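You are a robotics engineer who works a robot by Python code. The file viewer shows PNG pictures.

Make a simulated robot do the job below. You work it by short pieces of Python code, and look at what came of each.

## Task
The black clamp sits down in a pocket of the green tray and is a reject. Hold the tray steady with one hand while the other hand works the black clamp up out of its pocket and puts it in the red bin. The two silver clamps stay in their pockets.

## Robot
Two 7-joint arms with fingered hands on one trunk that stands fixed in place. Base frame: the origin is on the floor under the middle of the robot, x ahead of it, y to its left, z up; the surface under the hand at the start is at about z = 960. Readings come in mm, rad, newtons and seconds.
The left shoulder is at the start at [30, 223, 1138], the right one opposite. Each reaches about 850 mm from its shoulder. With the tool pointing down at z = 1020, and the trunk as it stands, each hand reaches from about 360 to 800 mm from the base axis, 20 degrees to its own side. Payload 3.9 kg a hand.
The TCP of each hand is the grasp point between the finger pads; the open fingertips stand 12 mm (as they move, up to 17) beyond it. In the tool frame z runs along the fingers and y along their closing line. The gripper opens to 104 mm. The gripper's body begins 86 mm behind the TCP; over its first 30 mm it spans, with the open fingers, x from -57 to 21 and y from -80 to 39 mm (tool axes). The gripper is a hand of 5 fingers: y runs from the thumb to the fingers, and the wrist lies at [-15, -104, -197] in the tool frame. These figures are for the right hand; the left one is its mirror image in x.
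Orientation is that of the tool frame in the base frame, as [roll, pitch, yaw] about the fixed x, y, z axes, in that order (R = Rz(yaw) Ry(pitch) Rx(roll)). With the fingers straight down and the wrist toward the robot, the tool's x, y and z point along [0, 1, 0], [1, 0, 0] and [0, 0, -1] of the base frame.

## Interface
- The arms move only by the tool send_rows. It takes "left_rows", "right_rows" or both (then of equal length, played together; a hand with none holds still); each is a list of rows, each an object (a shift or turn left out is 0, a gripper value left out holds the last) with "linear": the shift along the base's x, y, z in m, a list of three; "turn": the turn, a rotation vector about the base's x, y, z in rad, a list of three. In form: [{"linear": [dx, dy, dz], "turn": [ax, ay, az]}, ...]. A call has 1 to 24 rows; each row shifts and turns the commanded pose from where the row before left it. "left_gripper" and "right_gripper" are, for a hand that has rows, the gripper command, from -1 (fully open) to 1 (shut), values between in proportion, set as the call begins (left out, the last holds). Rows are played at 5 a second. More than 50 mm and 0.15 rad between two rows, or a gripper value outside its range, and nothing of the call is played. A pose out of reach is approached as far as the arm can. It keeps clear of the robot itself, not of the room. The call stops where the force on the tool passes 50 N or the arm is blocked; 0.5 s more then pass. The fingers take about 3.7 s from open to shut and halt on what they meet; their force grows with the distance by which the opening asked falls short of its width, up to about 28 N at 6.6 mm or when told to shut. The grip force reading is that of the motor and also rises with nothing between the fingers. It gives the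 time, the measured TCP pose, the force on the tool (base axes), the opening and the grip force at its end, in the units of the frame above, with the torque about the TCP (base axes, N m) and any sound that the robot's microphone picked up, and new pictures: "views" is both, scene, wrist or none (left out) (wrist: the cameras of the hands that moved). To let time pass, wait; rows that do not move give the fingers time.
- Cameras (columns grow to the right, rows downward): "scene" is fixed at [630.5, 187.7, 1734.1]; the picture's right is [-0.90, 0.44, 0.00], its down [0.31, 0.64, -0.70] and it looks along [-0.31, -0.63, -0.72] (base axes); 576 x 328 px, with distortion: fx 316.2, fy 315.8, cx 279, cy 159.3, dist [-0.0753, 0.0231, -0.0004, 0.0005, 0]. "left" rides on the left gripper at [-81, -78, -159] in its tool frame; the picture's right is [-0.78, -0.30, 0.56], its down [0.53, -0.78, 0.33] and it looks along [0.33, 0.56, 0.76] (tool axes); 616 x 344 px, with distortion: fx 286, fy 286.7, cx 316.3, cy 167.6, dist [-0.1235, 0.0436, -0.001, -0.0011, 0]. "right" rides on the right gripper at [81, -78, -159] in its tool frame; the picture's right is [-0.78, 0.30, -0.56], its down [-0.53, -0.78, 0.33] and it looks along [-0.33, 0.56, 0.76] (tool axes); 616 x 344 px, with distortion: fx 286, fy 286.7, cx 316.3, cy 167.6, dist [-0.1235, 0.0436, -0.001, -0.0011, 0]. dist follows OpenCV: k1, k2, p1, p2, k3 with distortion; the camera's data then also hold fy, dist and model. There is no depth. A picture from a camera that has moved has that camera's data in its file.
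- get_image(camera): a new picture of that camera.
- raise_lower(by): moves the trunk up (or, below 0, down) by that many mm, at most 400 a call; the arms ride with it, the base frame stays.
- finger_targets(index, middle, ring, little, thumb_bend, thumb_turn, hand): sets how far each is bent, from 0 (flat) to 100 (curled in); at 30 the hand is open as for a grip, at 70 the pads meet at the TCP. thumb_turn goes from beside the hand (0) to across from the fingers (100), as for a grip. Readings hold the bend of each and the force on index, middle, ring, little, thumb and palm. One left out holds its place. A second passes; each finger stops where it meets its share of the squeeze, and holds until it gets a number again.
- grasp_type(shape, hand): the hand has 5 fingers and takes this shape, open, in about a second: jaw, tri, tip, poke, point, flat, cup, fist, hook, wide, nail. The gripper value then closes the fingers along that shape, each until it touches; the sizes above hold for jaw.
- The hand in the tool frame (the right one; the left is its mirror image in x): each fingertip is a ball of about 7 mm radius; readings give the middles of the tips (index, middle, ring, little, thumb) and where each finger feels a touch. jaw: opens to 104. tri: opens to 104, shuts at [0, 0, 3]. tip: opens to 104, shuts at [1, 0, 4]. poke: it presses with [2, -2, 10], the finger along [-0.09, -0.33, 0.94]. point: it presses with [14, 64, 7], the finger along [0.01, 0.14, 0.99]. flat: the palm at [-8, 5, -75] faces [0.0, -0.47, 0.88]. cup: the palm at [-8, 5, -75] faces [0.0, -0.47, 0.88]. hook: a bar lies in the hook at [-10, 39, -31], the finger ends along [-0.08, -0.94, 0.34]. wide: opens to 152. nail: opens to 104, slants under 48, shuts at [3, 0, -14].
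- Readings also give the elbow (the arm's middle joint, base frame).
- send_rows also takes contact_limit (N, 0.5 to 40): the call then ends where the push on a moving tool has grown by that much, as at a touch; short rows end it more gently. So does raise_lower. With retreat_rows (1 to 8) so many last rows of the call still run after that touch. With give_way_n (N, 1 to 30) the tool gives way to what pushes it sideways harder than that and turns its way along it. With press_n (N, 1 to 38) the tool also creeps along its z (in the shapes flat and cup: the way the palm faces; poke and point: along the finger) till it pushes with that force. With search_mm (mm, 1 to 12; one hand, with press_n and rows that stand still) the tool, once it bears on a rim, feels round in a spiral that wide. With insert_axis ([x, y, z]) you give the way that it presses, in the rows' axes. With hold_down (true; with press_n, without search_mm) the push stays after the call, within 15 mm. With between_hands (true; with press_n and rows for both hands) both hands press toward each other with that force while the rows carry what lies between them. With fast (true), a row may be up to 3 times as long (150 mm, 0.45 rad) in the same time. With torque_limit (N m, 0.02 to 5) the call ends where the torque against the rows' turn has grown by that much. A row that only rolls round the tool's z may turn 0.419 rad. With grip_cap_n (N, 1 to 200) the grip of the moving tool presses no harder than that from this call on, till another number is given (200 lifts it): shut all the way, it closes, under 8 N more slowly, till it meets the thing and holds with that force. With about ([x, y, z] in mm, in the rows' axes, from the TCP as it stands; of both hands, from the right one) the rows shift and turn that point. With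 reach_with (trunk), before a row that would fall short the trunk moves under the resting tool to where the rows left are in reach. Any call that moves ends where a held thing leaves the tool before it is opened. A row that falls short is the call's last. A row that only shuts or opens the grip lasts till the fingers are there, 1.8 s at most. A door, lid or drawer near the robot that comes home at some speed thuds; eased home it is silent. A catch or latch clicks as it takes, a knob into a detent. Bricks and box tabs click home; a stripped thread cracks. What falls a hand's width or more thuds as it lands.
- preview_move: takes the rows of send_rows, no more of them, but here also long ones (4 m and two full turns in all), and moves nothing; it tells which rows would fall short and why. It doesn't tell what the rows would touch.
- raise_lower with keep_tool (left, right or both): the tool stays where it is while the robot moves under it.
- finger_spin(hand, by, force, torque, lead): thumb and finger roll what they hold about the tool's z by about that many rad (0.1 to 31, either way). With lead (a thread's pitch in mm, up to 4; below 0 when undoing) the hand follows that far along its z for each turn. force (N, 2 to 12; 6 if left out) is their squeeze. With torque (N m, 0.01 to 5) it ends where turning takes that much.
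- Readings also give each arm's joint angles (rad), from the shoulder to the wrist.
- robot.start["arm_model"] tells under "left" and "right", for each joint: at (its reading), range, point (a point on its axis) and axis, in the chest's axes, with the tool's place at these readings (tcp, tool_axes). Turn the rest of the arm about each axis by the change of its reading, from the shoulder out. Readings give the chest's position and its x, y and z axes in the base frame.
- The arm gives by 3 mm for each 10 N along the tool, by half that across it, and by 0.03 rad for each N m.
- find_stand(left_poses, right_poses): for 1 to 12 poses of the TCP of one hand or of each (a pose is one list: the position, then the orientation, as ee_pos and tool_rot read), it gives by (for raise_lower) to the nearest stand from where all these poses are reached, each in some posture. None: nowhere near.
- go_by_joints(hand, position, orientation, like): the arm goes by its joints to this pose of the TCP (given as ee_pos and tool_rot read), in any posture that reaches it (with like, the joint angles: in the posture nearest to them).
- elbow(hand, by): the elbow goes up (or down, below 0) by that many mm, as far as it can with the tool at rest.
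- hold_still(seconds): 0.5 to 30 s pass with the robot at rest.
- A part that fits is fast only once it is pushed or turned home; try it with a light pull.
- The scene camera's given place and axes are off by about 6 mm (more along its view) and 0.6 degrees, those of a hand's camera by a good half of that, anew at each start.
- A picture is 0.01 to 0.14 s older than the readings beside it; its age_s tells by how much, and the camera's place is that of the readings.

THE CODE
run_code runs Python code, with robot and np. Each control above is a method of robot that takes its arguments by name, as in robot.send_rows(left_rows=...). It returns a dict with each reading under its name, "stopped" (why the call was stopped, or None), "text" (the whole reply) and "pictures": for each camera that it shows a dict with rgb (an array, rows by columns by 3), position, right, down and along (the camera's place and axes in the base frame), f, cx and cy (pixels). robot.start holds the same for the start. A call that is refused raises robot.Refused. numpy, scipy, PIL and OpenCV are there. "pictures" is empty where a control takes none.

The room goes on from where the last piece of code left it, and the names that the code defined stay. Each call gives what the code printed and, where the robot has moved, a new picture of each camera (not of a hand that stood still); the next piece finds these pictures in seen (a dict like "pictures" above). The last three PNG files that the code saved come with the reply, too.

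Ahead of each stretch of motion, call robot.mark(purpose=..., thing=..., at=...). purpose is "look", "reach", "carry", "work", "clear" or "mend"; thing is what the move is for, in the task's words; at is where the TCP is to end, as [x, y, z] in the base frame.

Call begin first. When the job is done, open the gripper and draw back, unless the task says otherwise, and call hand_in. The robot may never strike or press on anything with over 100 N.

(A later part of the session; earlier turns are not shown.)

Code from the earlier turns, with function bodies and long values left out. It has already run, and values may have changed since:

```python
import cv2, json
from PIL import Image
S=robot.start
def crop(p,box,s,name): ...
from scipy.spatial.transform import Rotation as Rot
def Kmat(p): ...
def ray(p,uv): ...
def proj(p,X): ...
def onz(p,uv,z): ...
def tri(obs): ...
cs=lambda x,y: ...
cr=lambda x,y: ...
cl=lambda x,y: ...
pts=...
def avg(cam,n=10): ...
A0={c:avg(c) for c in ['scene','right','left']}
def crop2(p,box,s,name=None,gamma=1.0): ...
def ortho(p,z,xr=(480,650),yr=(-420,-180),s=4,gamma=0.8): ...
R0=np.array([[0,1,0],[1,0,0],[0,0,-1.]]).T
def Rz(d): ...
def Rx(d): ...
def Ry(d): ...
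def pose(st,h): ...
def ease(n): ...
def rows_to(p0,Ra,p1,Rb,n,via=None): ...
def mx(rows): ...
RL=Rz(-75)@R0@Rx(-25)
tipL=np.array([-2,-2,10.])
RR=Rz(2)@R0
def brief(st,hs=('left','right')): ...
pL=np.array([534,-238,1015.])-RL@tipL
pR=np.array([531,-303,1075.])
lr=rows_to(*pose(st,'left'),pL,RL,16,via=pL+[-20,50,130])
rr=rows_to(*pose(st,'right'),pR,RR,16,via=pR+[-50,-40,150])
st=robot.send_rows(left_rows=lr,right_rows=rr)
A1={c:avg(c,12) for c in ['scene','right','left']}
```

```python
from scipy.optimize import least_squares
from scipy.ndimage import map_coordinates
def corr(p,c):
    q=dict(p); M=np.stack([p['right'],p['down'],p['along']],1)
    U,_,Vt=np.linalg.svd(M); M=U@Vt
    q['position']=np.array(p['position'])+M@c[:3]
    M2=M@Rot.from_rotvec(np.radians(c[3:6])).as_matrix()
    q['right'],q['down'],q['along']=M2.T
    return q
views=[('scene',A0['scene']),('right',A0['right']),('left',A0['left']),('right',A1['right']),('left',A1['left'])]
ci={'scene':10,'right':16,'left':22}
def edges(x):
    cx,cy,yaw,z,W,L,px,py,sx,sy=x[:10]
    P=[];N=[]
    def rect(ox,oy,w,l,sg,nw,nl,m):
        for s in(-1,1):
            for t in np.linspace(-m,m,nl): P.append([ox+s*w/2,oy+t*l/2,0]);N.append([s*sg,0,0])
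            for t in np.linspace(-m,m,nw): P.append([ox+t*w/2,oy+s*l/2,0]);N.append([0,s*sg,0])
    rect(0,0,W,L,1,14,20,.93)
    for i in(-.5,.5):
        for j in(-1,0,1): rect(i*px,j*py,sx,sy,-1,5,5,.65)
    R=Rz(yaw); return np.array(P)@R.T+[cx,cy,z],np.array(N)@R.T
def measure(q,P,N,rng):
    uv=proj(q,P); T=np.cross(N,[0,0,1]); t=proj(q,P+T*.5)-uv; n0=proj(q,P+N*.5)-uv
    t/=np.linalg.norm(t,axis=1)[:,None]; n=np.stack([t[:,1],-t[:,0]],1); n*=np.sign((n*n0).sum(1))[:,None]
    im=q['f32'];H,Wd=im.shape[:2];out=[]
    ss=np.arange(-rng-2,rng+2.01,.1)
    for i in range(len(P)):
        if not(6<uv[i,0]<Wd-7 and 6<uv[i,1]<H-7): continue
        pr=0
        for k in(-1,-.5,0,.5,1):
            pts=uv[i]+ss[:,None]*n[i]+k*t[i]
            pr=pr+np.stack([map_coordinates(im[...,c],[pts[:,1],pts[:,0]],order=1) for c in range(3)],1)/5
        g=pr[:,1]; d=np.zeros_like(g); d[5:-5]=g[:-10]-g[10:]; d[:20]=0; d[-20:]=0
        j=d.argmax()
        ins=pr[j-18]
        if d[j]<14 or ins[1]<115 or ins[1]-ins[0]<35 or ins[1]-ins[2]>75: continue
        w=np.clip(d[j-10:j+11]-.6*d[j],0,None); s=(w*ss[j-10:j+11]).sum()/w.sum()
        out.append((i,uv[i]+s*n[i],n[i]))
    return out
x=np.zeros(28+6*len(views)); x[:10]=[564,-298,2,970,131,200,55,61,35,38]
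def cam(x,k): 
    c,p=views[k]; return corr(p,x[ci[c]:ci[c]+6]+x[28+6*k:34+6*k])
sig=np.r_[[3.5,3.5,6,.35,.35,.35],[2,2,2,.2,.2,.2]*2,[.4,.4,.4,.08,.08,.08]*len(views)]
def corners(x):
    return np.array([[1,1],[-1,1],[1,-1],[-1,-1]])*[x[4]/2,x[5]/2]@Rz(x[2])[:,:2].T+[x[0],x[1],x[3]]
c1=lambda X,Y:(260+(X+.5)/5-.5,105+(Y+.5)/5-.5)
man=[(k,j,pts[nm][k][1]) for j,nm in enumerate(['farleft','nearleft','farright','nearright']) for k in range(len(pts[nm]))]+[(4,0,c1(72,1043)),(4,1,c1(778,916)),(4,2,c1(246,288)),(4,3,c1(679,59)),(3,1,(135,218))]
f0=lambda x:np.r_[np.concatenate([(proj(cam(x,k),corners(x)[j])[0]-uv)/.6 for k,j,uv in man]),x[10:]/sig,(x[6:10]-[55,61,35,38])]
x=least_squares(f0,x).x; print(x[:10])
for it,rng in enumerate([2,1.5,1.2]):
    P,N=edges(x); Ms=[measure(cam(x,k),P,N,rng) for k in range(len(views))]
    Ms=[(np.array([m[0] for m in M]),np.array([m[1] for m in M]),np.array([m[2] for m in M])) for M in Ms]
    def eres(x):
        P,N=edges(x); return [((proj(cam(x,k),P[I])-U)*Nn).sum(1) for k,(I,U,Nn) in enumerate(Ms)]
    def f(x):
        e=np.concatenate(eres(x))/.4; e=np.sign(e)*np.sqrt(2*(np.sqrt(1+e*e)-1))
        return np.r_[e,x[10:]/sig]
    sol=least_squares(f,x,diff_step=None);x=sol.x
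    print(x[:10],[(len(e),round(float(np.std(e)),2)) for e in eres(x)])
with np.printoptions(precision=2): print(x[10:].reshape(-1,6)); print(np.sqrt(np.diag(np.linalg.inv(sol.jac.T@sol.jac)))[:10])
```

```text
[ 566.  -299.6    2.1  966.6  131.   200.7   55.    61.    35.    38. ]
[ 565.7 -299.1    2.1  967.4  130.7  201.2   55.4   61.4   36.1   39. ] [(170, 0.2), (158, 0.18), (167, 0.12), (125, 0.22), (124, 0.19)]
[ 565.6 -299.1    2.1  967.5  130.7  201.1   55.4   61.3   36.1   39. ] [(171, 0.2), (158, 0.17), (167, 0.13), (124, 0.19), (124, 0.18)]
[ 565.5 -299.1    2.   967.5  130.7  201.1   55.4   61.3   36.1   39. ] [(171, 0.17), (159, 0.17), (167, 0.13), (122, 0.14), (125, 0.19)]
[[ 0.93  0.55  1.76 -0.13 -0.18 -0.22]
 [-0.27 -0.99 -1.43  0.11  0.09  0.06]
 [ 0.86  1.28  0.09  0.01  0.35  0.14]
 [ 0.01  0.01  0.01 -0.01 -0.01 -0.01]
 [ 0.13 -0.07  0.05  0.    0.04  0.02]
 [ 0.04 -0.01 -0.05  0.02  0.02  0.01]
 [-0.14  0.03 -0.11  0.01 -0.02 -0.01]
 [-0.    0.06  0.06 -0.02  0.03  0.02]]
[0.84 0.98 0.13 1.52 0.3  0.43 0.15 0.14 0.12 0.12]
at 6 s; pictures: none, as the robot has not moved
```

```python
C=[cam(x,k) for k in range(5)]
TR=Rz(x[2]); PB=np.array([x[0],x[1],x[3]])+TR@[-x[6]/2,0,0]; print(PB)
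loc=lambda X:TR.T@(X-PB)
f4=lambda X,Y:(305+(X+.5)/12-.5,145+(Y+.5)/12-.5)
f3=lambda X,Y:(220+(X+.5)/10-.5,185+(Y+.5)/10-.5)
f2=lambda X,Y:(470+(X+.5)/9-.5,40+(Y+.5)/9-.5)
for nm,o in {'ridge near left':[(4,f4(797,492)),(3,f3(318,528)),(2,f2(780,643))],'ridge far left':[(4,f4(556,585)),(3,f3(385,368)),(2,f2(688,567))],
 'ridge far right':[(4,f4(556,512)),(3,f3(463,408)),(2,f2(737,525))],
 'foot near left':[(4,f4(908,668)),(3,f3(187,570))],'foot far left':[(4,f4(660,768)),(3,f3(290,358))],
 'S ridge near left':[(4,f4(298,222)),(3,f3(980,372)),(2,f2(876,208))],'S ridge far left':[(4,f4(110,322)),(3,f3(1040,193)),(2,f2(776,143))],
 'S ridge near right':[(4,f4(300,172)),(3,f3(1035,398)),(2,f2(925,175))],'S ridge far right':[(4,f4(115,272)),(3,f3(1097,222)),(2,f2(825,108))],
 'S sh near left':[(4,f4(326,303)),(3,f3(912,358)),(2,f2(848,257))],'S sh far left':[(4,f4(135,397)),(3,f3(972,175)),(2,f2(737,185))],
 }.items():
    X,e=tri([(C[k],uv) for k,uv in o]); print(nm,loc(X)-([55.4,-61.3,0] if nm[0]=='S' else 0),e)
def overlay(q,segs,box,s,gamma=.5):
    a=np.ascontiguousarray(crop2(q,box,s,None,gamma))
    for A,B,col in segs:
        uv=(proj(q,[A,B])-box[:2]+.5)*s-.5
        cv2.line(a,tuple(np.round(uv[0]).astype(int).tolist()),tuple(np.round(uv[1]).astype(int).tolist()),col,1,cv2.LINE_AA)
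    return a
# tray thickness and pocket depth from the left camera
for nm,top,bot in [('tray',c1(778,916),c1(812,948)),('tray',c1(72,1043),c1(118,1073))]:
    X=onz(C[4],top,x[3]); ds=np.arange(0,20,.1); e=[np.linalg.norm(proj(C[4],X-[0,0,d])[0]-bot) for d in ds]; print(nm,ds[np.argmin(e)],min(e))
def onplane(q,uv,axis,val):
    o,d=ray(q,uv);o=loc(o);d=TR.T@d; return o+d*(val-o[axis])/d[axis]
print(onplane(C[4],c1(540,648),1,61.3-19.5),onplane(C[4],c1(540,626),1,61.3-19.5),onplane(C[4],c1(458,760),0,18.05),onplane(C[4],c1(438,760),0,18.05))
def face(q,xl,s=20):
    ys=np.arange(20,-20,-1/s);zs=np.arange(18,-10,-1/s);Z,Y=np.meshgrid(zs,ys,indexing='ij')
    uv=proj(q,np.stack([np.full(Z.size,xl),Y.ravel(),Z.ravel()],1)@TR.T+PB).reshape(*Z.shape,2).astype(np.float32)
    a=np.ascontiguousarray((np.clip(cv2.remap(q['f32'],uv[...,0],uv[...,1],cv2.INTER_CUBIC)/160,0,1)**.5*255).astype(np.uint8))
    for z in range(-5,16,5):
        for y in range(-15,16,5): cv2.circle(a,(int((20-y)*s),int((18-z)*s)),3 if (z==0 or y==0) else 1,(255,255,0),-1)
    return a
Image.fromarray(np.vstack([np.hstack([face(C[4],-12,15),face(C[3],-12,15)]),np.hstack([face(C[2],-12,15),face(C[1],-12,15)])])).save('a.png')
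```

```text
[ 537.9 -300.1  967.5]
ridge near left [-8.2  3.8  9.2] [2.2, 2.3, 0.5]
ridge far left [10.   5.3 11.7] [0.4, 0.3, 0.2]
ridge far right [11.5 -4.5 10.3] [0.3, 0.5, 0.6]
foot near left [-11.2  10.   -5.5] [0.0, 0.0]
foot far left [12.6  9.2 -6.8] [0.5, 0.5]
S ridge near left [-11.6   4.4  11.5] [0.8, 0.3, 1.1]
S ridge far left [10.9  4.6 11.4] [0.1, 0.5, 0.6]
S ridge near right [-11.   -3.6  11.4] [0.5, 0.3, 0.6]
S ridge far right [12.  -4.3 10.7] [0.6, 0.6, 1.1]
S sh near left [-12.2  10.2   5.8] [0.0, 0.2, 0.2]
S sh far left [10.9 11.   6.4] [0.1, 0.6, 0.4]
tray 10.5 0.2085838468386506
tray 12.4 1.046314308035087
[ 2.3 41.8 -6.2] [-1.1 41.8 -0.7] [18.  59.1 -6.1] [18.1 62.  -0.5]
at 6 s; pictures: a.png
```

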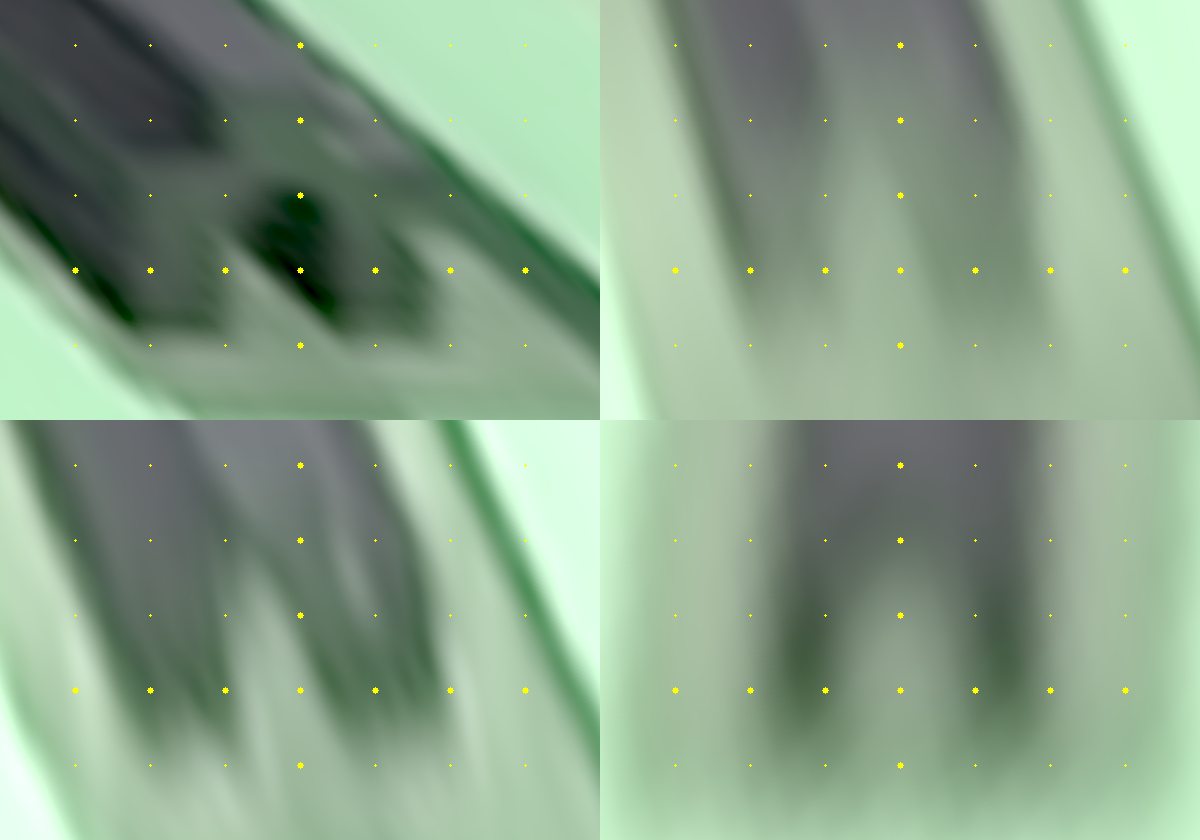

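```python
def tips(st,h):
    p,R=pose(st,h); return np.array(st[h+'_fingertips'])@R.T+p
ballL=np.array(st['left_fingertips'][0])
pL2=np.array([536,-241,973.])-RL@ballL
pR2=np.array([PB[0],PB[1]-1,1012.])
robot.mark(purpose='reach',thing='green tray (left hand) and black clamp (right hand)',at=pL2.tolist())
st=robot.grasp_type(shape='tip',hand='right'); brief(st,['right'])
lr=rows_to(*pose(st,'left'),pL2,RL,10); rr=rows_to(*pose(st,'right'),pR2,RR,10)
st=robot.send_rows(left_rows=lr,right_rows=rr,right_gripper=1-2*38/104); brief(st)
print(tips(st,'left')[0],tips(st,'right'))
if st['stopped'] is None:
    robot.mark(purpose='work',thing='green tray: hold it steady',at=(pL2-[0,0,4]).tolist())
    try:
        st=robot.send_rows(left_rows=[{'linear':[0,0,0]}]*6,press_n=12,hold_down=True,insert_axis=[0,0,-1])
    except robot.Refused as e:
        print('refused',e)
        st=robot.send_rows(left_rows=[{'linear':[0,0,0]}]*6,press_n=12,hold_down=True)
    print(st['text']); print(tips(st,'left')[0])
```

```text
t 7.0 stopped None
  right {'ee_pos': [531.5, -302.1, 1076.2], 'tool_rot': [-3.139, 0.004, 1.605], 'ft_force': [-0.6, -0.5, 0.7], 'torque': [-0.04, 0.0, -0.05], 'opening': 97.9, 'grip_force': 0.1, 'shape': 'tip', 'bend': [31.0, 90.0, 92.0, 92.0, 30.0, 97.0], 'finger forces': [0.0, 0.1, 0.1, 0.1, 0.1, 0.1], 'fingertips': [[-0.3, 58.3, 1.5], [-9.2, -3.4, -43.6], [-25.5, -7.6, -51.0], [-36.1, -9.0, -55.0], [-0.2, -58.5, 2.1]], 'joint angles': [-0.44, 2.344, 0.518, 1.775, 1.792, -0.794, 0.693], 'elbow': [159.8, -450.4, 1335.3]}
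  chest position [-8.0, -1.2, 1139.3]
t 9.9 stopped None
  left {'ee_pos': [536.5, -238.7, 974.6], 'tool_rot': [2.706, -0.003, 0.256], 'ft_force': [0.2, 0.4, 0.6], 'torque': [0.04, -0.02, -0.03], 'opening': 0.0, 'grip_force': 0.0, 'shape': 'poke', 'bend': [71.0, 93.0, 95.0, 96.0, 100.0, 100.0], 'finger forces': [0.1, 0.0, 0.0, 0.0, 0.0, 0.0], 'fingertips': [[-2.8, 0.1, 2.9], [9.2, -4.0, -48.1], [24.6, -7.5, -55.5], [37.1, -8.7, -61.7], [-5.9, -2.4, -41.0]], 'joint angles': [1.468, -0.01, -1.374, 1.129, 1.641, -0.621, -0.356], 'elbow': [349.9, 203.6, 1083.7]}
  right {'ee_pos': [537.7, -301.2, 1012.4], 'tool_rot': [3.141, -0.002, 1.607], 'ft_force': [1.5, -0.1, 0.2], 'torque': [0.0, -0.02, -0.01], 'opening': 38.0, 'grip_force': 0.1, 'shape': 'tip', 'bend': [55.0, 93.0, 95.0, 96.0, 56.0, 100.0], 'finger forces': [0.0, 0.1, 0.1, 0.0, 0.0, 0.0], 'fingertips': [[0.0, 26.4, 4.1], [-8.9, -3.9, -46.6], [-25.1, -7.3, -55.2], [-37.0, -7.7, -61.4], [0.6, -26.8, 2.8]], 'joint angles': [-0.546, 2.354, 0.456, 1.819, 1.632, -0.644, 0.838], 'elbow': [180.2, -448.9, 1322.8]}
  left joints allow a turn about the tool's z of [0.698, 0.0]
  right joints allow a turn about the tool's z of [1.745, -2.094]
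  chest position [-7.9, -1.2, 1139.5]
[ 534.1 -240.7  972. ] [[ 564.1 -300.2 1008.3]
 [ 534.1 -310.3 1059. ]
 [ 531.3 -326.7 1067.5]
 [ 531.3 -338.6 1073.7]
 [ 510.9 -301.6 1009.6]]
time: 11.3
left_ee_pos: [536.6, -239.1, 973.8]
left_tool_rot: [2.691, 0.004, 0.256]
left_ft_force: [-1.0, 2.1, 11.7]
left_mean force: [-0.51, 1.45, 9.14]
left_still pressing with: 12
left_torque: [-0.08, 0.06, -0.02]
left_opening: 0.0
left_grip_force: 0.1
left_shape: poke
left_bend: [71.0, 93.0, 95.0, 96.0, 100.0, 100.0]
left_finger forces: [12.0, 0.0, 0.0, 0.0, 0.0, 0.0]
left_fingertips: [[-1.9, 1.5, 2.7], [9.2, -4.0, -48.1], [24.6, -7.5, -55.5], [37.1, -8.7, -61.7], [-5.9, -2.4, -41.0]]
left_touch: [[-3.9, 3.7, 10.2], -, -, -, -]
left_joint angles: [1.45, -0.012, -1.365, 1.122, 1.644, -0.613, -0.372]
left_elbow: [353.6, 200.3, 1081.0]
right_ee_pos: [537.2, -299.4, 1012.5]
right_tool_rot: [3.141, -0.002, 1.607]
right_ft_force: [0.1, -1.0, -0.3]
right_mean force: [-0.21, -0.12, 0.1]
right_torque: [0.0, 0.01, 0.0]
right_opening: 38.0
right_grip_force: 0.0
right_shape: tip
right_bend: [55.0, 93.0, 95.0, 96.0, 56.0, 100.0]
right_finger forces: [0.0, 0.0, 0.0, 0.0, 0.0, 0.1]
right_fingertips: [[0.0, 26.4, 4.1], [-8.9, -3.9, -46.6], [-25.1, -7.3, -55.2], [-37.0, -7.7, -61.4], [0.6, -26.8, 2.8]]
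right_joint angles: [-0.55, 2.354, 0.457, 1.815, 1.634, -0.642, 0.834]
right_elbow: [183.3, -449.6, 1322.0]
left joints allow a turn about the tool's z of: [0.698, 0.0]
trunk travel left (down, up): [-255.0, 136.0]
chest position: [-9.9, -1.5, 1139.9]
chest axes: [[0.9977, 0.0001, -0.0685], [-0.0001, 1.0, 0.001], [0.0685, -0.001, 0.9977]]
[ 535.4 -242.   972. ]
at 11 s; pictures: scene, right, left
```

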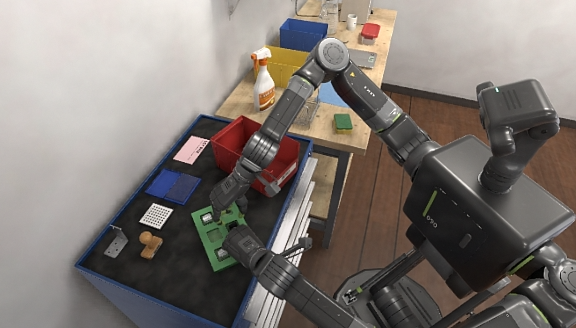

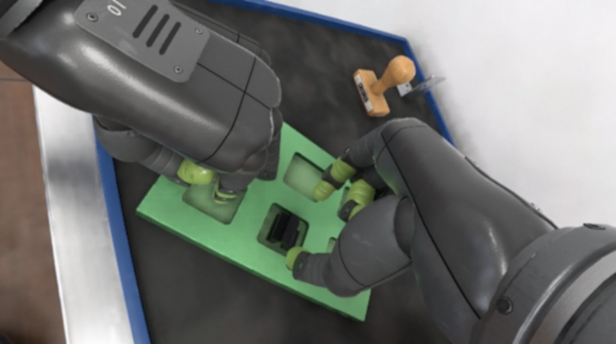

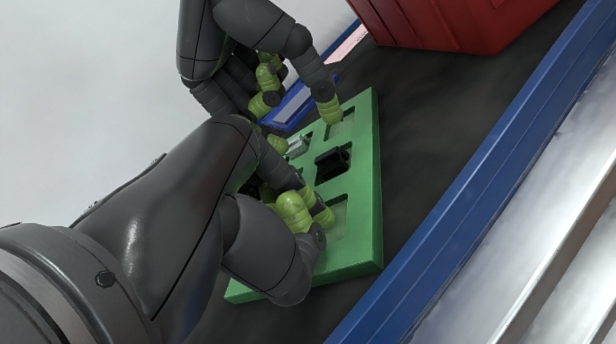

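```python
st2=st
A2={c:avg(c,8) for c in ['right','left']}
views=views[:5]+[('right',A2['right']),('left',A2['left'])]
x=np.r_[x[:58],np.zeros(12)]
sig=np.r_[[3.5,3.5,6,.35,.35,.35],[2,2,2,.2,.2,.2]*2,[.6,.6,.6,.1,.1,.1]*len(views)]
def fit(x,rngs,zc=None):
    for rng in rngs:
        P,N=edges(x); Ms=[measure(cam(x,k),P,N,rng) for k in range(len(views))]
        Ms=[(np.array([m[0] for m in M]),np.array([m[1] for m in M]),np.array([m[2] for m in M])) for M in Ms]
        def eres(x):
            P,N=edges(x); return [((proj(cam(x,k),P[I])-U)*Nn).sum(1) for k,(I,U,Nn) in enumerate(Ms)]
        def f(x):
            e=np.concatenate(eres(x))/.4; e=np.sign(e)*np.sqrt(2*(np.sqrt(1+e*e)-1))
            return np.r_[e,x[10:]/sig,0 if zc is None else (x[3]-zc)/.7]
        x=least_squares(f,x).x
        print(x[:10],[(len(e),round(float(np.std(e)),2)) for e in eres(x)])
    return x
xa=fit(x,[3,1.5]); x=fit(xa,[1.2],970.7)
with np.printoptions(precision=2): print(x[10:].reshape(-1,6))
C=[cam(x,k) for k in range(len(views))]
TR=Rz(x[2]); PB=np.array([x[0],x[1],x[3]])+TR@[-x[6]/2,0,0]; print(PB)
prof=np.array([[10,-5.5],[10,6],[4.3,6],[4.3,11],[-4.3,11],[-4.3,6],[-10,6],[-10,-5.5],[-3.7,-5.5],[-3.7,3.5],[3.7,3.5],[3.7,-5.5]])
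def clampsegs(o=(0,0,0),hl=11):
    W=lambda a,b:PB+TR@(np.array([a,b[0],b[1]])+o); sg=[]
    for i in range(len(prof)):
        sg.append((W(-hl,prof[i]),W(-hl,prof[i-1]),(255,255,0)))
        if i<4: sg.append((W(-hl,prof[i]),W(hl,prof[i]),(255,0,0)))
        if i<7: sg.append((W(hl,prof[i]),W(hl,prof[i+1]),(255,0,255)))
    sg.append((W(-hl,prof[4]),W(hl,prof[4]),(255,0,0)))
    return sg
def ballsegs(q,c,r=7):
    d=c-q['position'];d/=np.linalg.norm(d);a=np.cross(d,[0,0,1]);a/=np.linalg.norm(a);b=np.cross(d,a)
    P=[c+r*(np.cos(t)*a+np.sin(t)*b) for t in np.linspace(0,2*np.pi,25)]
    return [(P[i],P[i+1],(0,255,255)) for i in range(24)]
def allb(q,st): return sum([ballsegs(q,c) for c in [tips(st,'right')[0],tips(st,'right')[4],tips(st,'left')[0]]],[])
Image.fromarray(overlay(C[5],clampsegs()+allb(C[5],st2),(200,160,360,285),8,.6)).save('a.png')
Image.fromarray(overlay(C[6],clampsegs()+allb(C[6],st2),(255,95,380,235),8,.6)).save('b.png')
```

```text
[ 564.7 -299.     2.1  968.4  130.4  200.8   55.3   61.3   36.    39. ] [(170, 0.21), (159, 0.18), (167, 0.13), (123, 0.27), (127, 0.41), (81, 0.14), (76, 0.32)]
[ 564.7 -299.2    2.1  968.3  130.5  200.9   55.3   61.3   36.    39. ] [(171, 0.2), (158, 0.18), (167, 0.13), (123, 0.19), (124, 0.18), (80, 0.14), (79, 0.34)]
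[ 564.7 -298.7    2.   970.3  130.3  200.6   55.2   61.2   36.    38.9] [(171, 0.17), (158, 0.17), (167, 0.13), (122, 0.14), (125, 0.19), (80, 0.14), (78, 0.3)]
[[ 1.27  0.22  1.98 -0.06 -0.17 -0.22]
 [ 0.37 -1.11 -2.88  0.15  0.08  0.09]
 [-0.67  0.65 -1.11 -0.01  0.38  0.13]
 [ 0.04  0.01  0.02 -0.01 -0.01 -0.02]
 [ 0.19 -0.18  0.18 -0.01  0.03  0.01]
 [ 0.25  0.03 -0.07  0.01  0.06  0.03]
 [ 0.   -0.04 -0.59 -0.    0.01 -0.01]
 [ 0.24 -0.7   0.04  0.05  0.04 -0.01]
 [-0.16  0.12  0.14  0.04 -0.03  0.03]
 [-0.55  0.73 -0.07 -0.07 -0.01  0.01]]
[ 537.1 -299.7  970.3]
at 11 s; pictures: a.png, b.png
```

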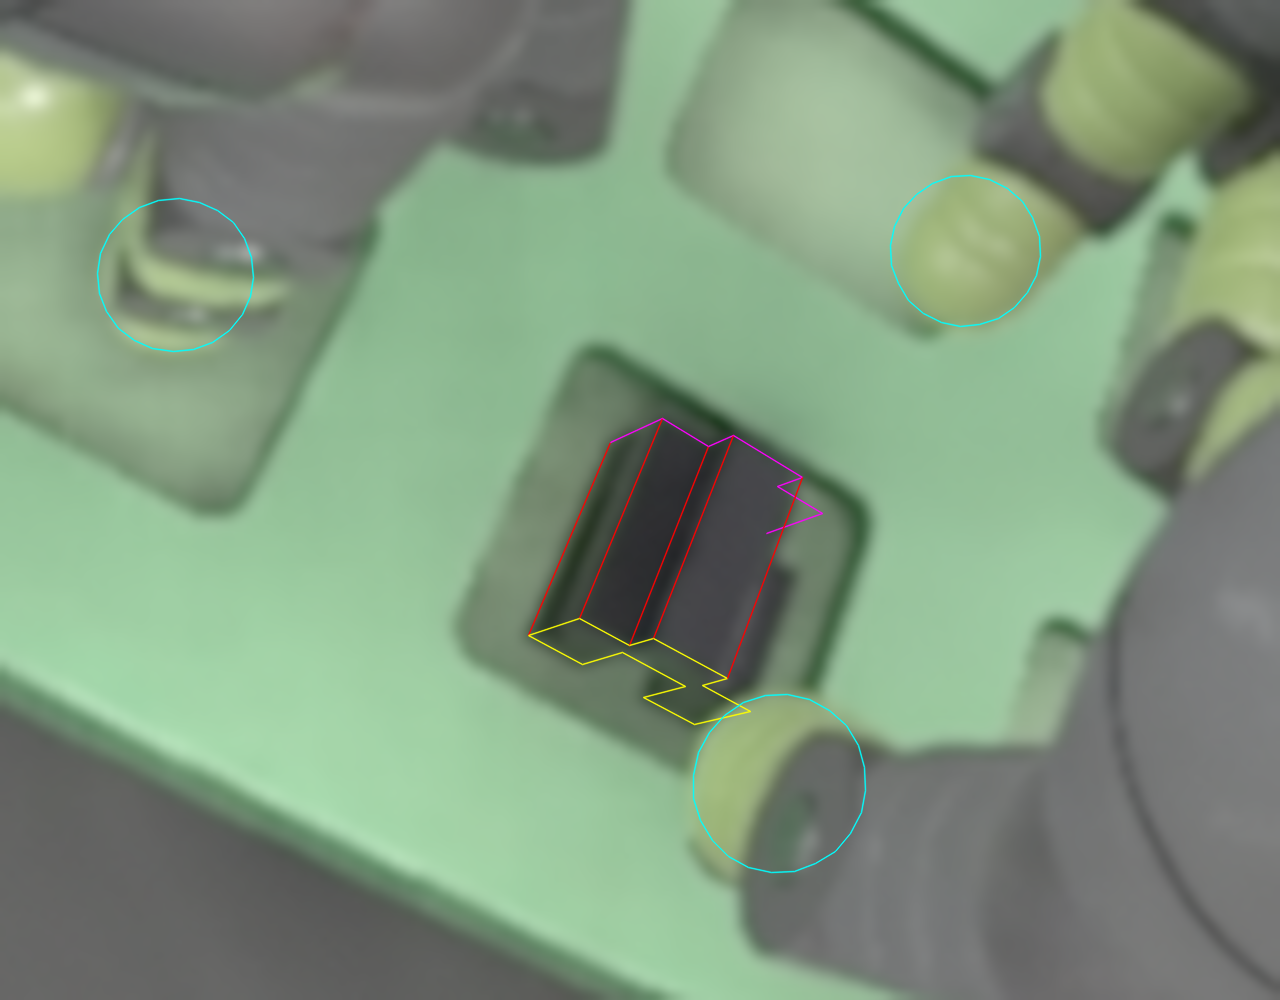

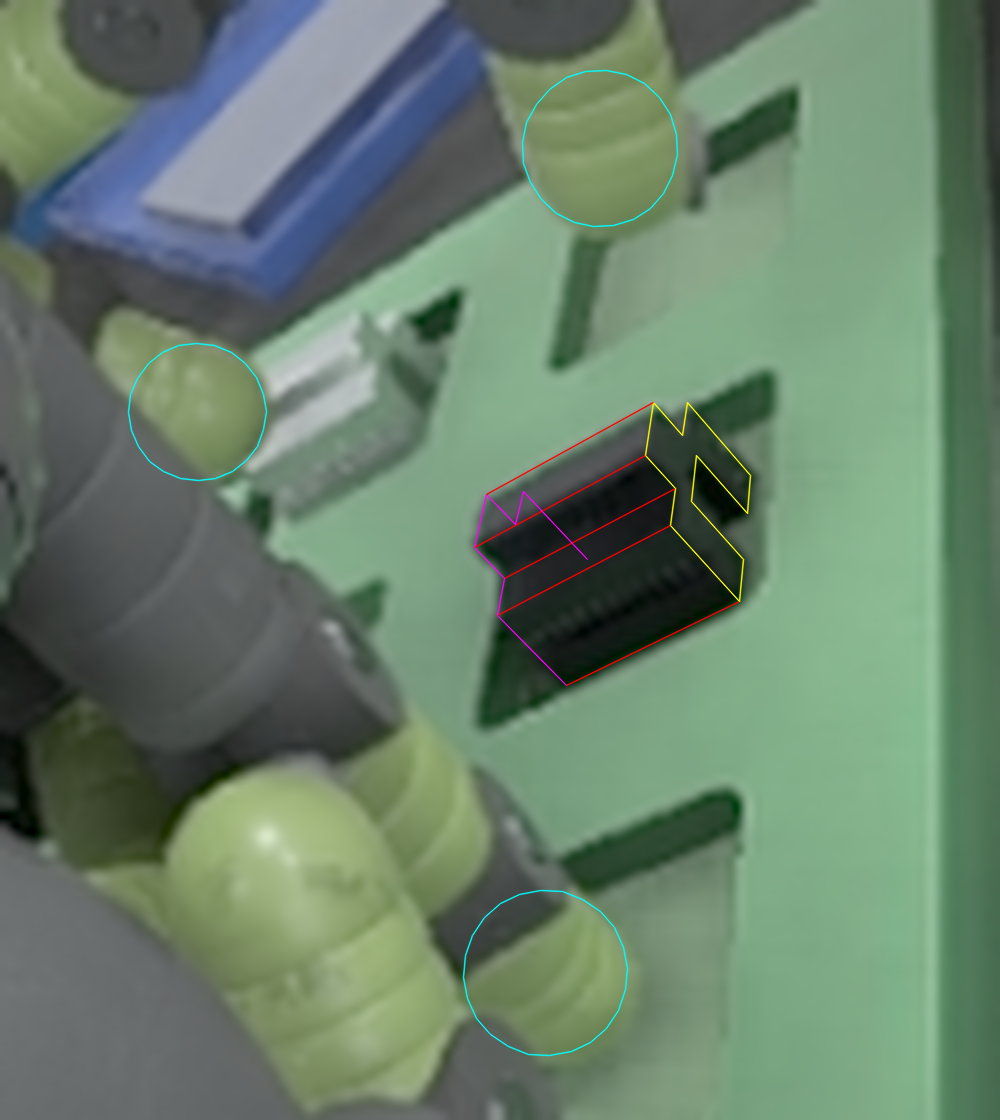

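```python
pG=np.array([PB[0]+.2,-299.5,983.5])
robot.mark(purpose='reach',thing='black clamp',at=(pG-[0,0,1.5]).tolist())
rr=rows_to(*pose(st,'right'),pG,Rz(2.3)@R0,6)
st=robot.send_rows(right_rows=rr,right_gripper=1-2*32/104); brief(st); print(tips(st,'right')[[0,4]])
tp=tips(st,'right')[[0,4]]; err=loc(tp.mean(0)); print('err',err)
if st['stopped'] is None and st['right_ft_force'][2]<2:
    dy=float(np.clip(.4-err[1],-3,3)) if abs(.4-err[1])>.7 else 0.
    st=robot.send_rows(right_rows=[{'linear':[0,dy/2000,-.001]}]*2+[{'linear':[0,0,-.0007]}]*3,contact_limit=2.0); brief(st); print([loc(t) for t in tips(st,'right')[[0,4]]])
A3={c:avg(c,4) for c in ['right','left']}
qr=corr(A3['right'],x[16:22]+x[58:64]); ql=corr(A3['left'],x[22:28]+x[64:70])
Image.fromarray(overlay(qr,clampsegs()+allb(qr,st),(230,160,380,285),7,.6)).save('a.png')
Image.fromarray(overlay(ql,clampsegs()+allb(ql,st),(270,105,390,225),8,.6)).save('b.png')
```

```text
t 13.5 stopped None
  left {'ee_pos': [536.5, -239.0, 973.8], 'tool_rot': [2.691, 0.004, 0.256], 'ft_force': [-0.7, 1.9, 11.3], 'still pressing with': 12, 'torque': [-0.12, 0.01, -0.01], 'opening': 0.0, 'grip_force': 0.0, 'shape': 'poke', 'bend': [71.0, 93.0, 95.0, 96.0, 100.0, 100.0], 'finger forces': [11.5, 0.0, 0.0, 0.0, 0.0, 0.0], 'fingertips': [[-1.9, 1.5, 2.7], [9.2, -4.0, -48.1], [24.6, -7.5, -55.5], [37.1, -8.7, -61.7], [-5.9, -2.4, -41.0]], 'touch': [[-3.8, 2.9, 9.5], None, None, None, None], 'joint angles': [1.452, -0.012, -1.365, 1.124, 1.644, -0.613, -0.37], 'elbow': [353.6, 200.3, 1081.0]}
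  right {'ee_pos': [535.1, -300.1, 984.2], 'tool_rot': [3.14, -0.002, 1.607], 'ft_force': [-0.9, -0.2, 2.2], 'torque': [-0.01, -0.04, -0.01], 'opening': 29.6, 'grip_force': 0.0, 'shape': 'tip', 'bend': [57.0, 93.0, 95.0, 96.0, 59.0, 100.0], 'finger forces': [1.5, 0.0, 0.0, 0.1, 0.4, 0.1], 'fingertips': [[0.6, 23.4, 3.9], [-8.9, -3.9, -46.6], [-25.1, -7.3, -55.2], [-37.0, -7.7, -61.4], [-0.4, -23.7, 3.0]], 'touch': [[4.0, 24.5, 13.1], None, None, None, [3.8, -27.5, 12.1]], 'joint angles': [-0.627, 2.32, 0.487, 1.829, 1.51, -0.63, 0.915], 'elbow': [192.9, -456.4, 1302.9]}
  right joints allow a turn about the tool's z of [1.571, -1.92]
  chest position [-9.9, -1.4, 1139.5]
[[ 558.5 -298.6  980.3]
 [ 511.4 -301.4  981.2]]
err [-2.2 -0.2 10.5]
at 14 s; pictures: scene, right, a.png, b.png
```

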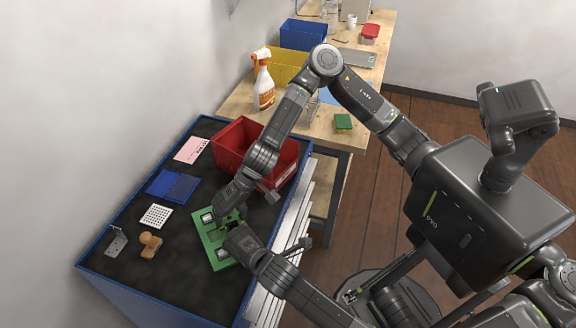

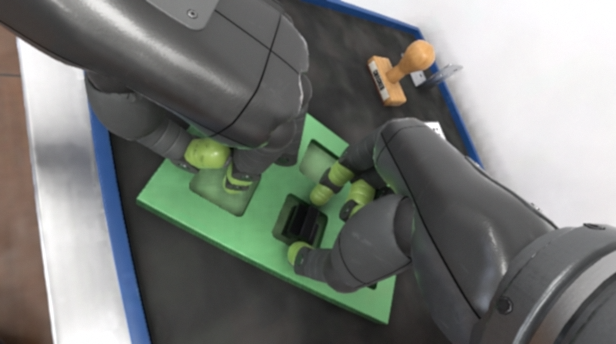

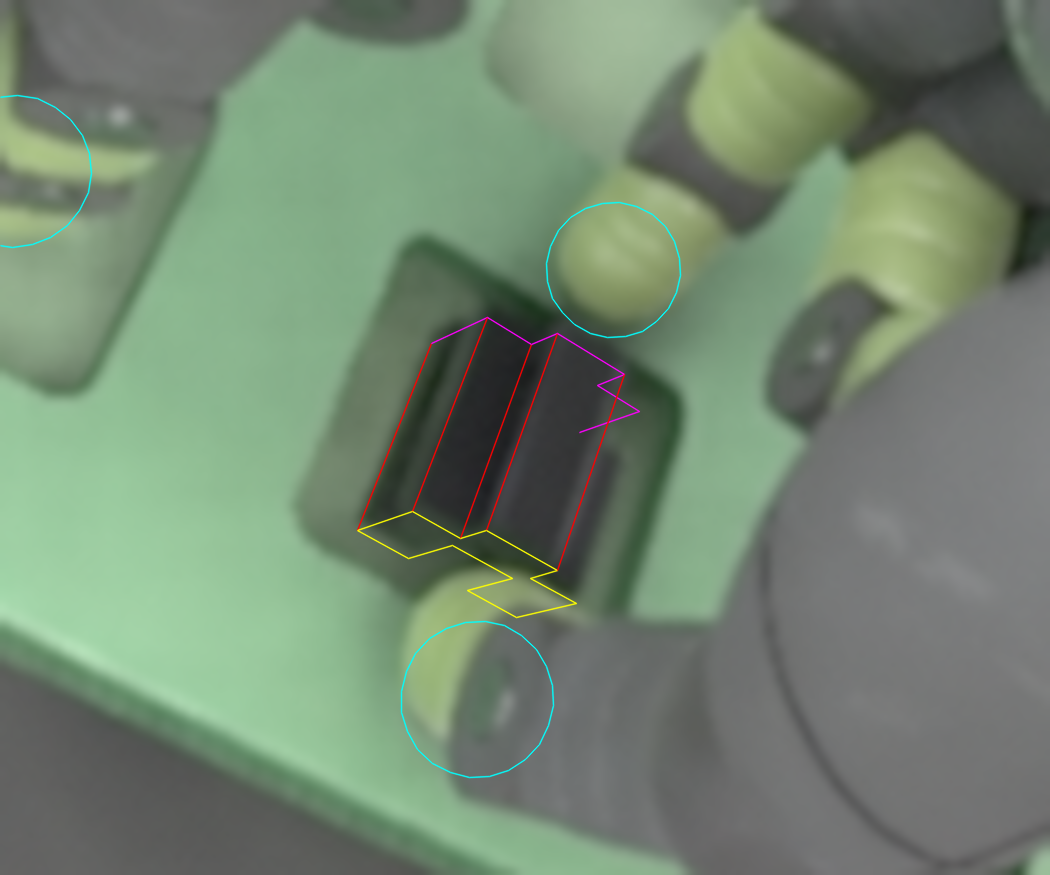

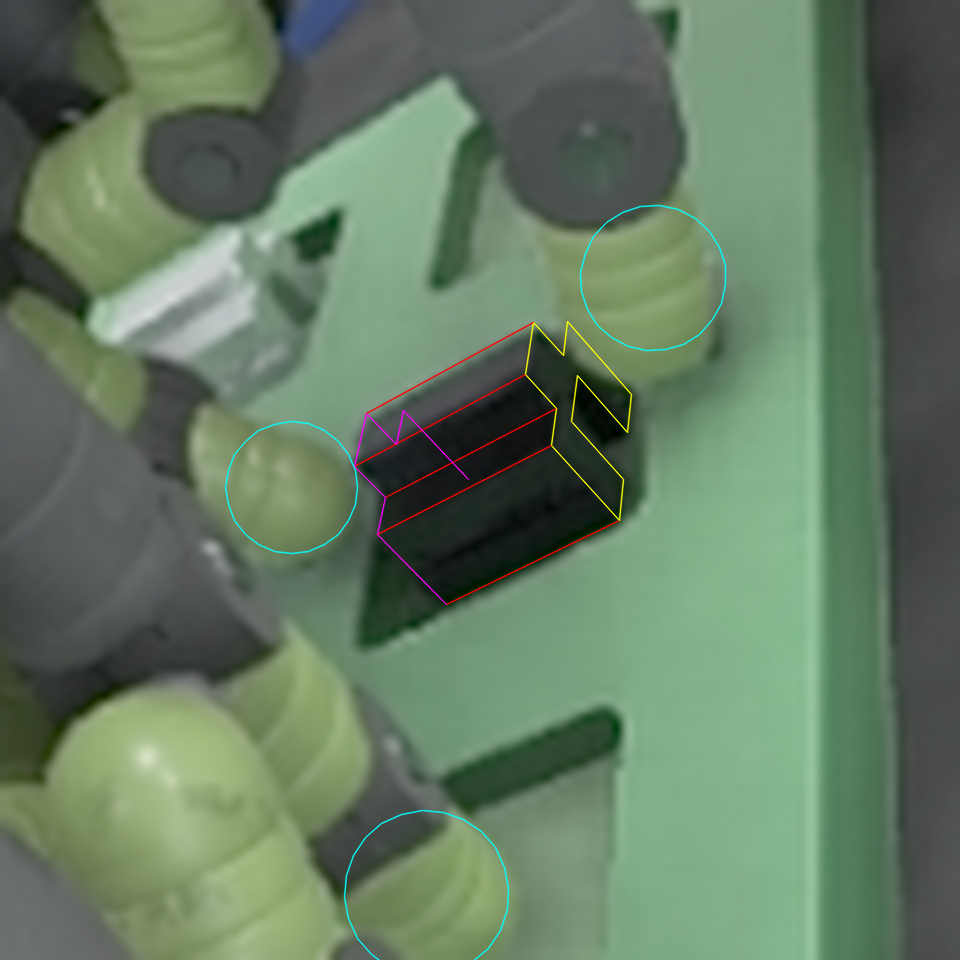

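```python
robot.mark(purpose='reach',thing='black clamp: pinch its ends',at=list(st['right_ee_pos']))
st=robot.send_rows(right_rows=[{'linear':[0,0,0]}]*3,right_gripper=1,grip_cap_n=14,press_n=2); brief(st)
print([loc(t) for t in tips(st,'right')[[0,4]]])
def look(st,o=(0,0,0),n=4):
    A={c:avg(c,n) for c in ['right','left']}
    qr=corr(A['right'],x[16:22]+x[58:64]); ql=corr(A['left'],x[22:28]+x[64:70])
    Image.fromarray(overlay(qr,clampsegs(o),(230,160,380,285),7,.6)).save('a.png')
    Image.fromarray(overlay(ql,clampsegs(o),(270,95,390,225),8,.6)).save('b.png')
    return qr,ql
qr,ql=look(st)
```

```text
t 15.4 stopped None
  left {'ee_pos': [536.1, -240.5, 973.7], 'tool_rot': [2.691, 0.004, 0.256], 'ft_force': [-0.3, 0.6, 10.7], 'mean force': [-0.51, 0.99, 11.51], 'still pressing with': 12, 'torque': [-0.09, 0.06, -0.02], 'opening': 0.0, 'grip_force': 0.0, 'shape': 'poke', 'bend': [71.0, 93.0, 95.0, 96.0, 100.0, 100.0], 'finger forces': [11.3, 0.0, 0.0, 0.0, 0.1, 0.0], 'fingertips': [[-1.6, 0.1, 3.3], [9.2, -4.0, -48.1], [24.6, -7.5, -55.5], [37.1, -8.7, -61.7], [-5.9, -2.4, -41.0]], 'touch': [[-4.1, 1.7, 9.7], None, None, None, None], 'joint angles': [1.452, -0.014, -1.363, 1.121, 1.646, -0.613, -0.374], 'elbow': [351.9, 199.7, 1081.6]}
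  right {'ee_pos': [535.4, -300.3, 984.2], 'tool_rot': [3.14, -0.005, 1.607], 'ft_force': [-0.3, -0.1, 2.8], 'mean force': [0.1, -0.15, 1.77], 'torque': [0.04, -0.04, 0.03], 'opening': 16.8, 'grip_force': 14.0, 'shape': 'tip', 'bend': [62.0, 99.0, 100.0, 100.0, 63.0, 100.0], 'finger forces': [16.3, 0.0, 0.0, 0.0, 13.8, 0.1], 'fingertips': [[0.5, 16.6, 3.9], [-8.6, -2.8, -55.9], [-25.3, -6.6, -63.8], [-36.5, -6.7, -69.3], [-0.4, -16.1, 3.3]], 'touch': [[1.3, 13.1, 4.9], None, None, None, [0.0, -11.5, 3.5]], 'joint angles': [-0.628, 2.321, 0.489, 1.829, 1.508, -0.63, 0.916], 'elbow': [187.6, -456.8, 1303.6]}
  right joints allow a turn about the tool's z of [1.571, -1.92]
  chest position [-9.8, -1.9, 1139.5]
[array([14.9, -0. , 10.1]), array([-17.8,  -0.9,  10.6])]
at 15 s; pictures: scene, right, a.png, b.png
```

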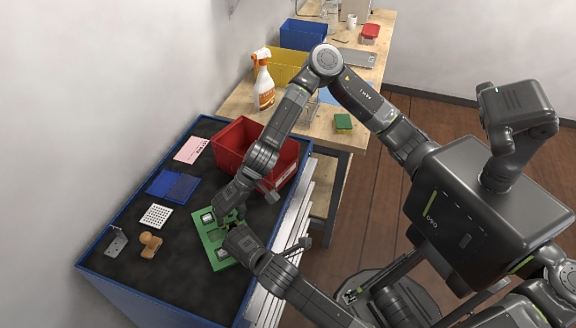

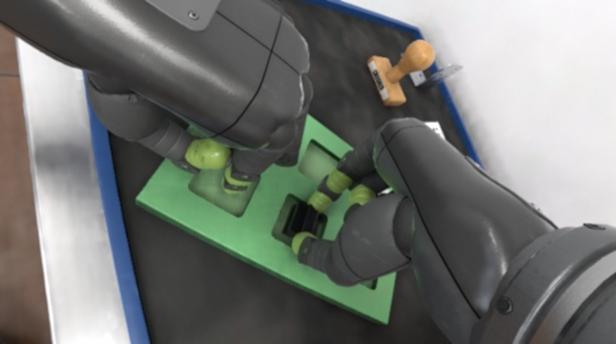

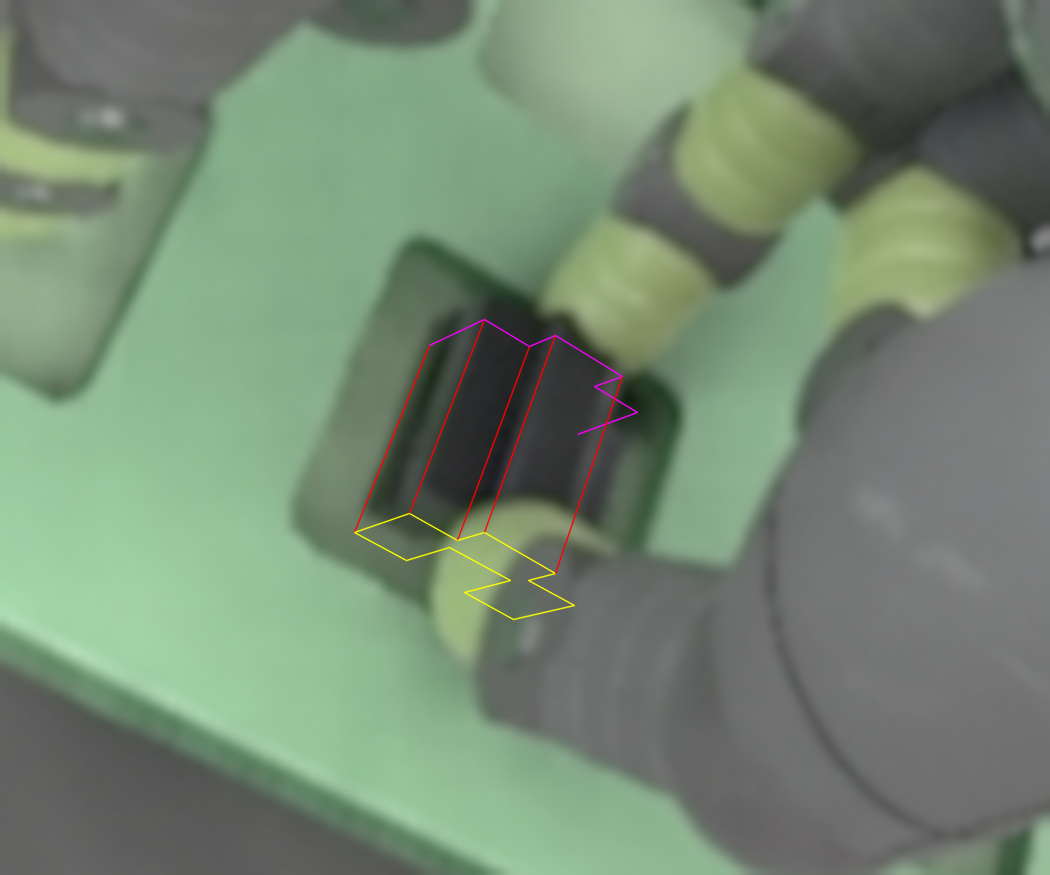

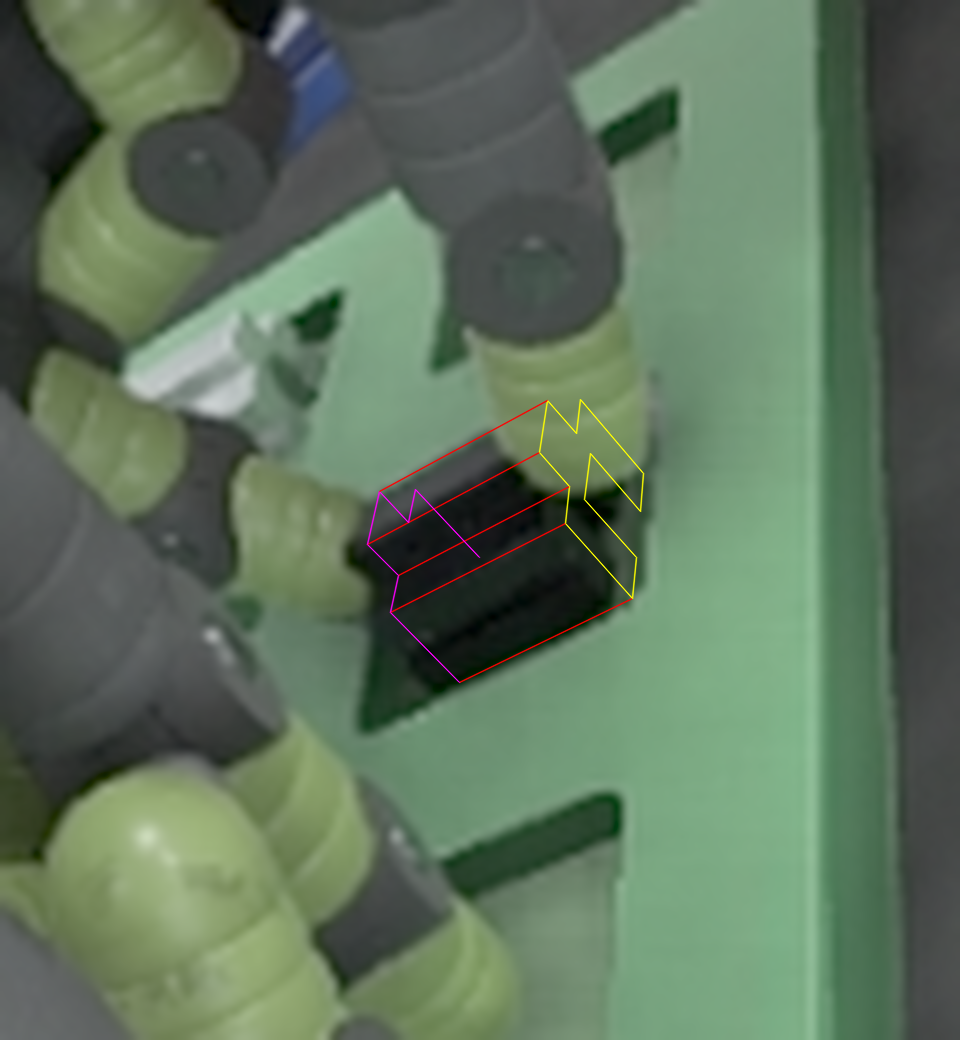

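```python
pg=np.array(st['right_ee_pos'])
robot.mark(purpose='work',thing='black clamp: work it up out of its pocket',at=(pg+[0,0,20]).tolist())
st=robot.send_rows(right_rows=[{'linear':[0,0,d/1000]} for d in (1.5,2,2.5,3,3.5,4,3.5)],contact_limit=8); brief(st)
qr,ql=look(st,o=np.array(st['right_ee_pos'])-pg+[2,0,0])
```

```text
t 17.3 stopped None
  left {'ee_pos': [536.0, -240.4, 973.2], 'tool_rot': [2.691, 0.004, 0.256], 'ft_force': [-0.5, 0.7, 11.4], 'still pressing with': 12, 'torque': [-0.09, 0.03, 0.01], 'opening': 0.0, 'grip_force': 0.1, 'shape': 'poke', 'bend': [71.0, 93.0, 95.0, 96.0, 100.0, 100.0], 'finger forces': [11.4, 0.0, 0.0, 0.0, 0.1, 0.1], 'fingertips': [[-1.6, 0.1, 3.3], [9.2, -4.0, -48.1], [24.6, -7.5, -55.5], [37.1, -8.7, -61.7], [-5.9, -2.4, -41.0]], 'touch': [[-4.3, 1.0, 9.5], None, None, None, None], 'joint angles': [1.452, -0.012, -1.365, 1.124, 1.642, -0.611, -0.37], 'elbow': [351.1, 201.3, 1078.2]}
  right {'ee_pos': [537.1, -300.8, 1003.9], 'tool_rot': [3.14, -0.003, 1.607], 'ft_force': [-0.8, 0.4, 0.2], 'torque': [0.0, 0.03, 0.01], 'opening': 16.9, 'grip_force': 14.0, 'shape': 'tip', 'bend': [62.0, 100.0, 100.0, 100.0, 63.0, 100.0], 'finger forces': [13.9, 0.0, 0.1, 0.0, 13.9, 0.0], 'fingertips': [[0.5, 16.6, 3.9], [-8.2, -1.8, -59.4], [-25.3, -4.6, -65.8], [-36.8, -4.7, -69.8], [1.3, -15.6, 2.7]], 'touch': [[0.0, 12.2, 4.4], None, None, None, [0.9, -10.7, 3.0]], 'joint angles': [-0.59, 2.318, 0.504, 1.819, 1.574, -0.67, 0.859], 'elbow': [185.5, -457.5, 1307.7]}
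  right joints allow a turn about the tool's z of [1.571, -1.92]
  chest position [-9.5, -2.0, 1139.5]
at 17 s; pictures: scene, right, a.png, b.png
```

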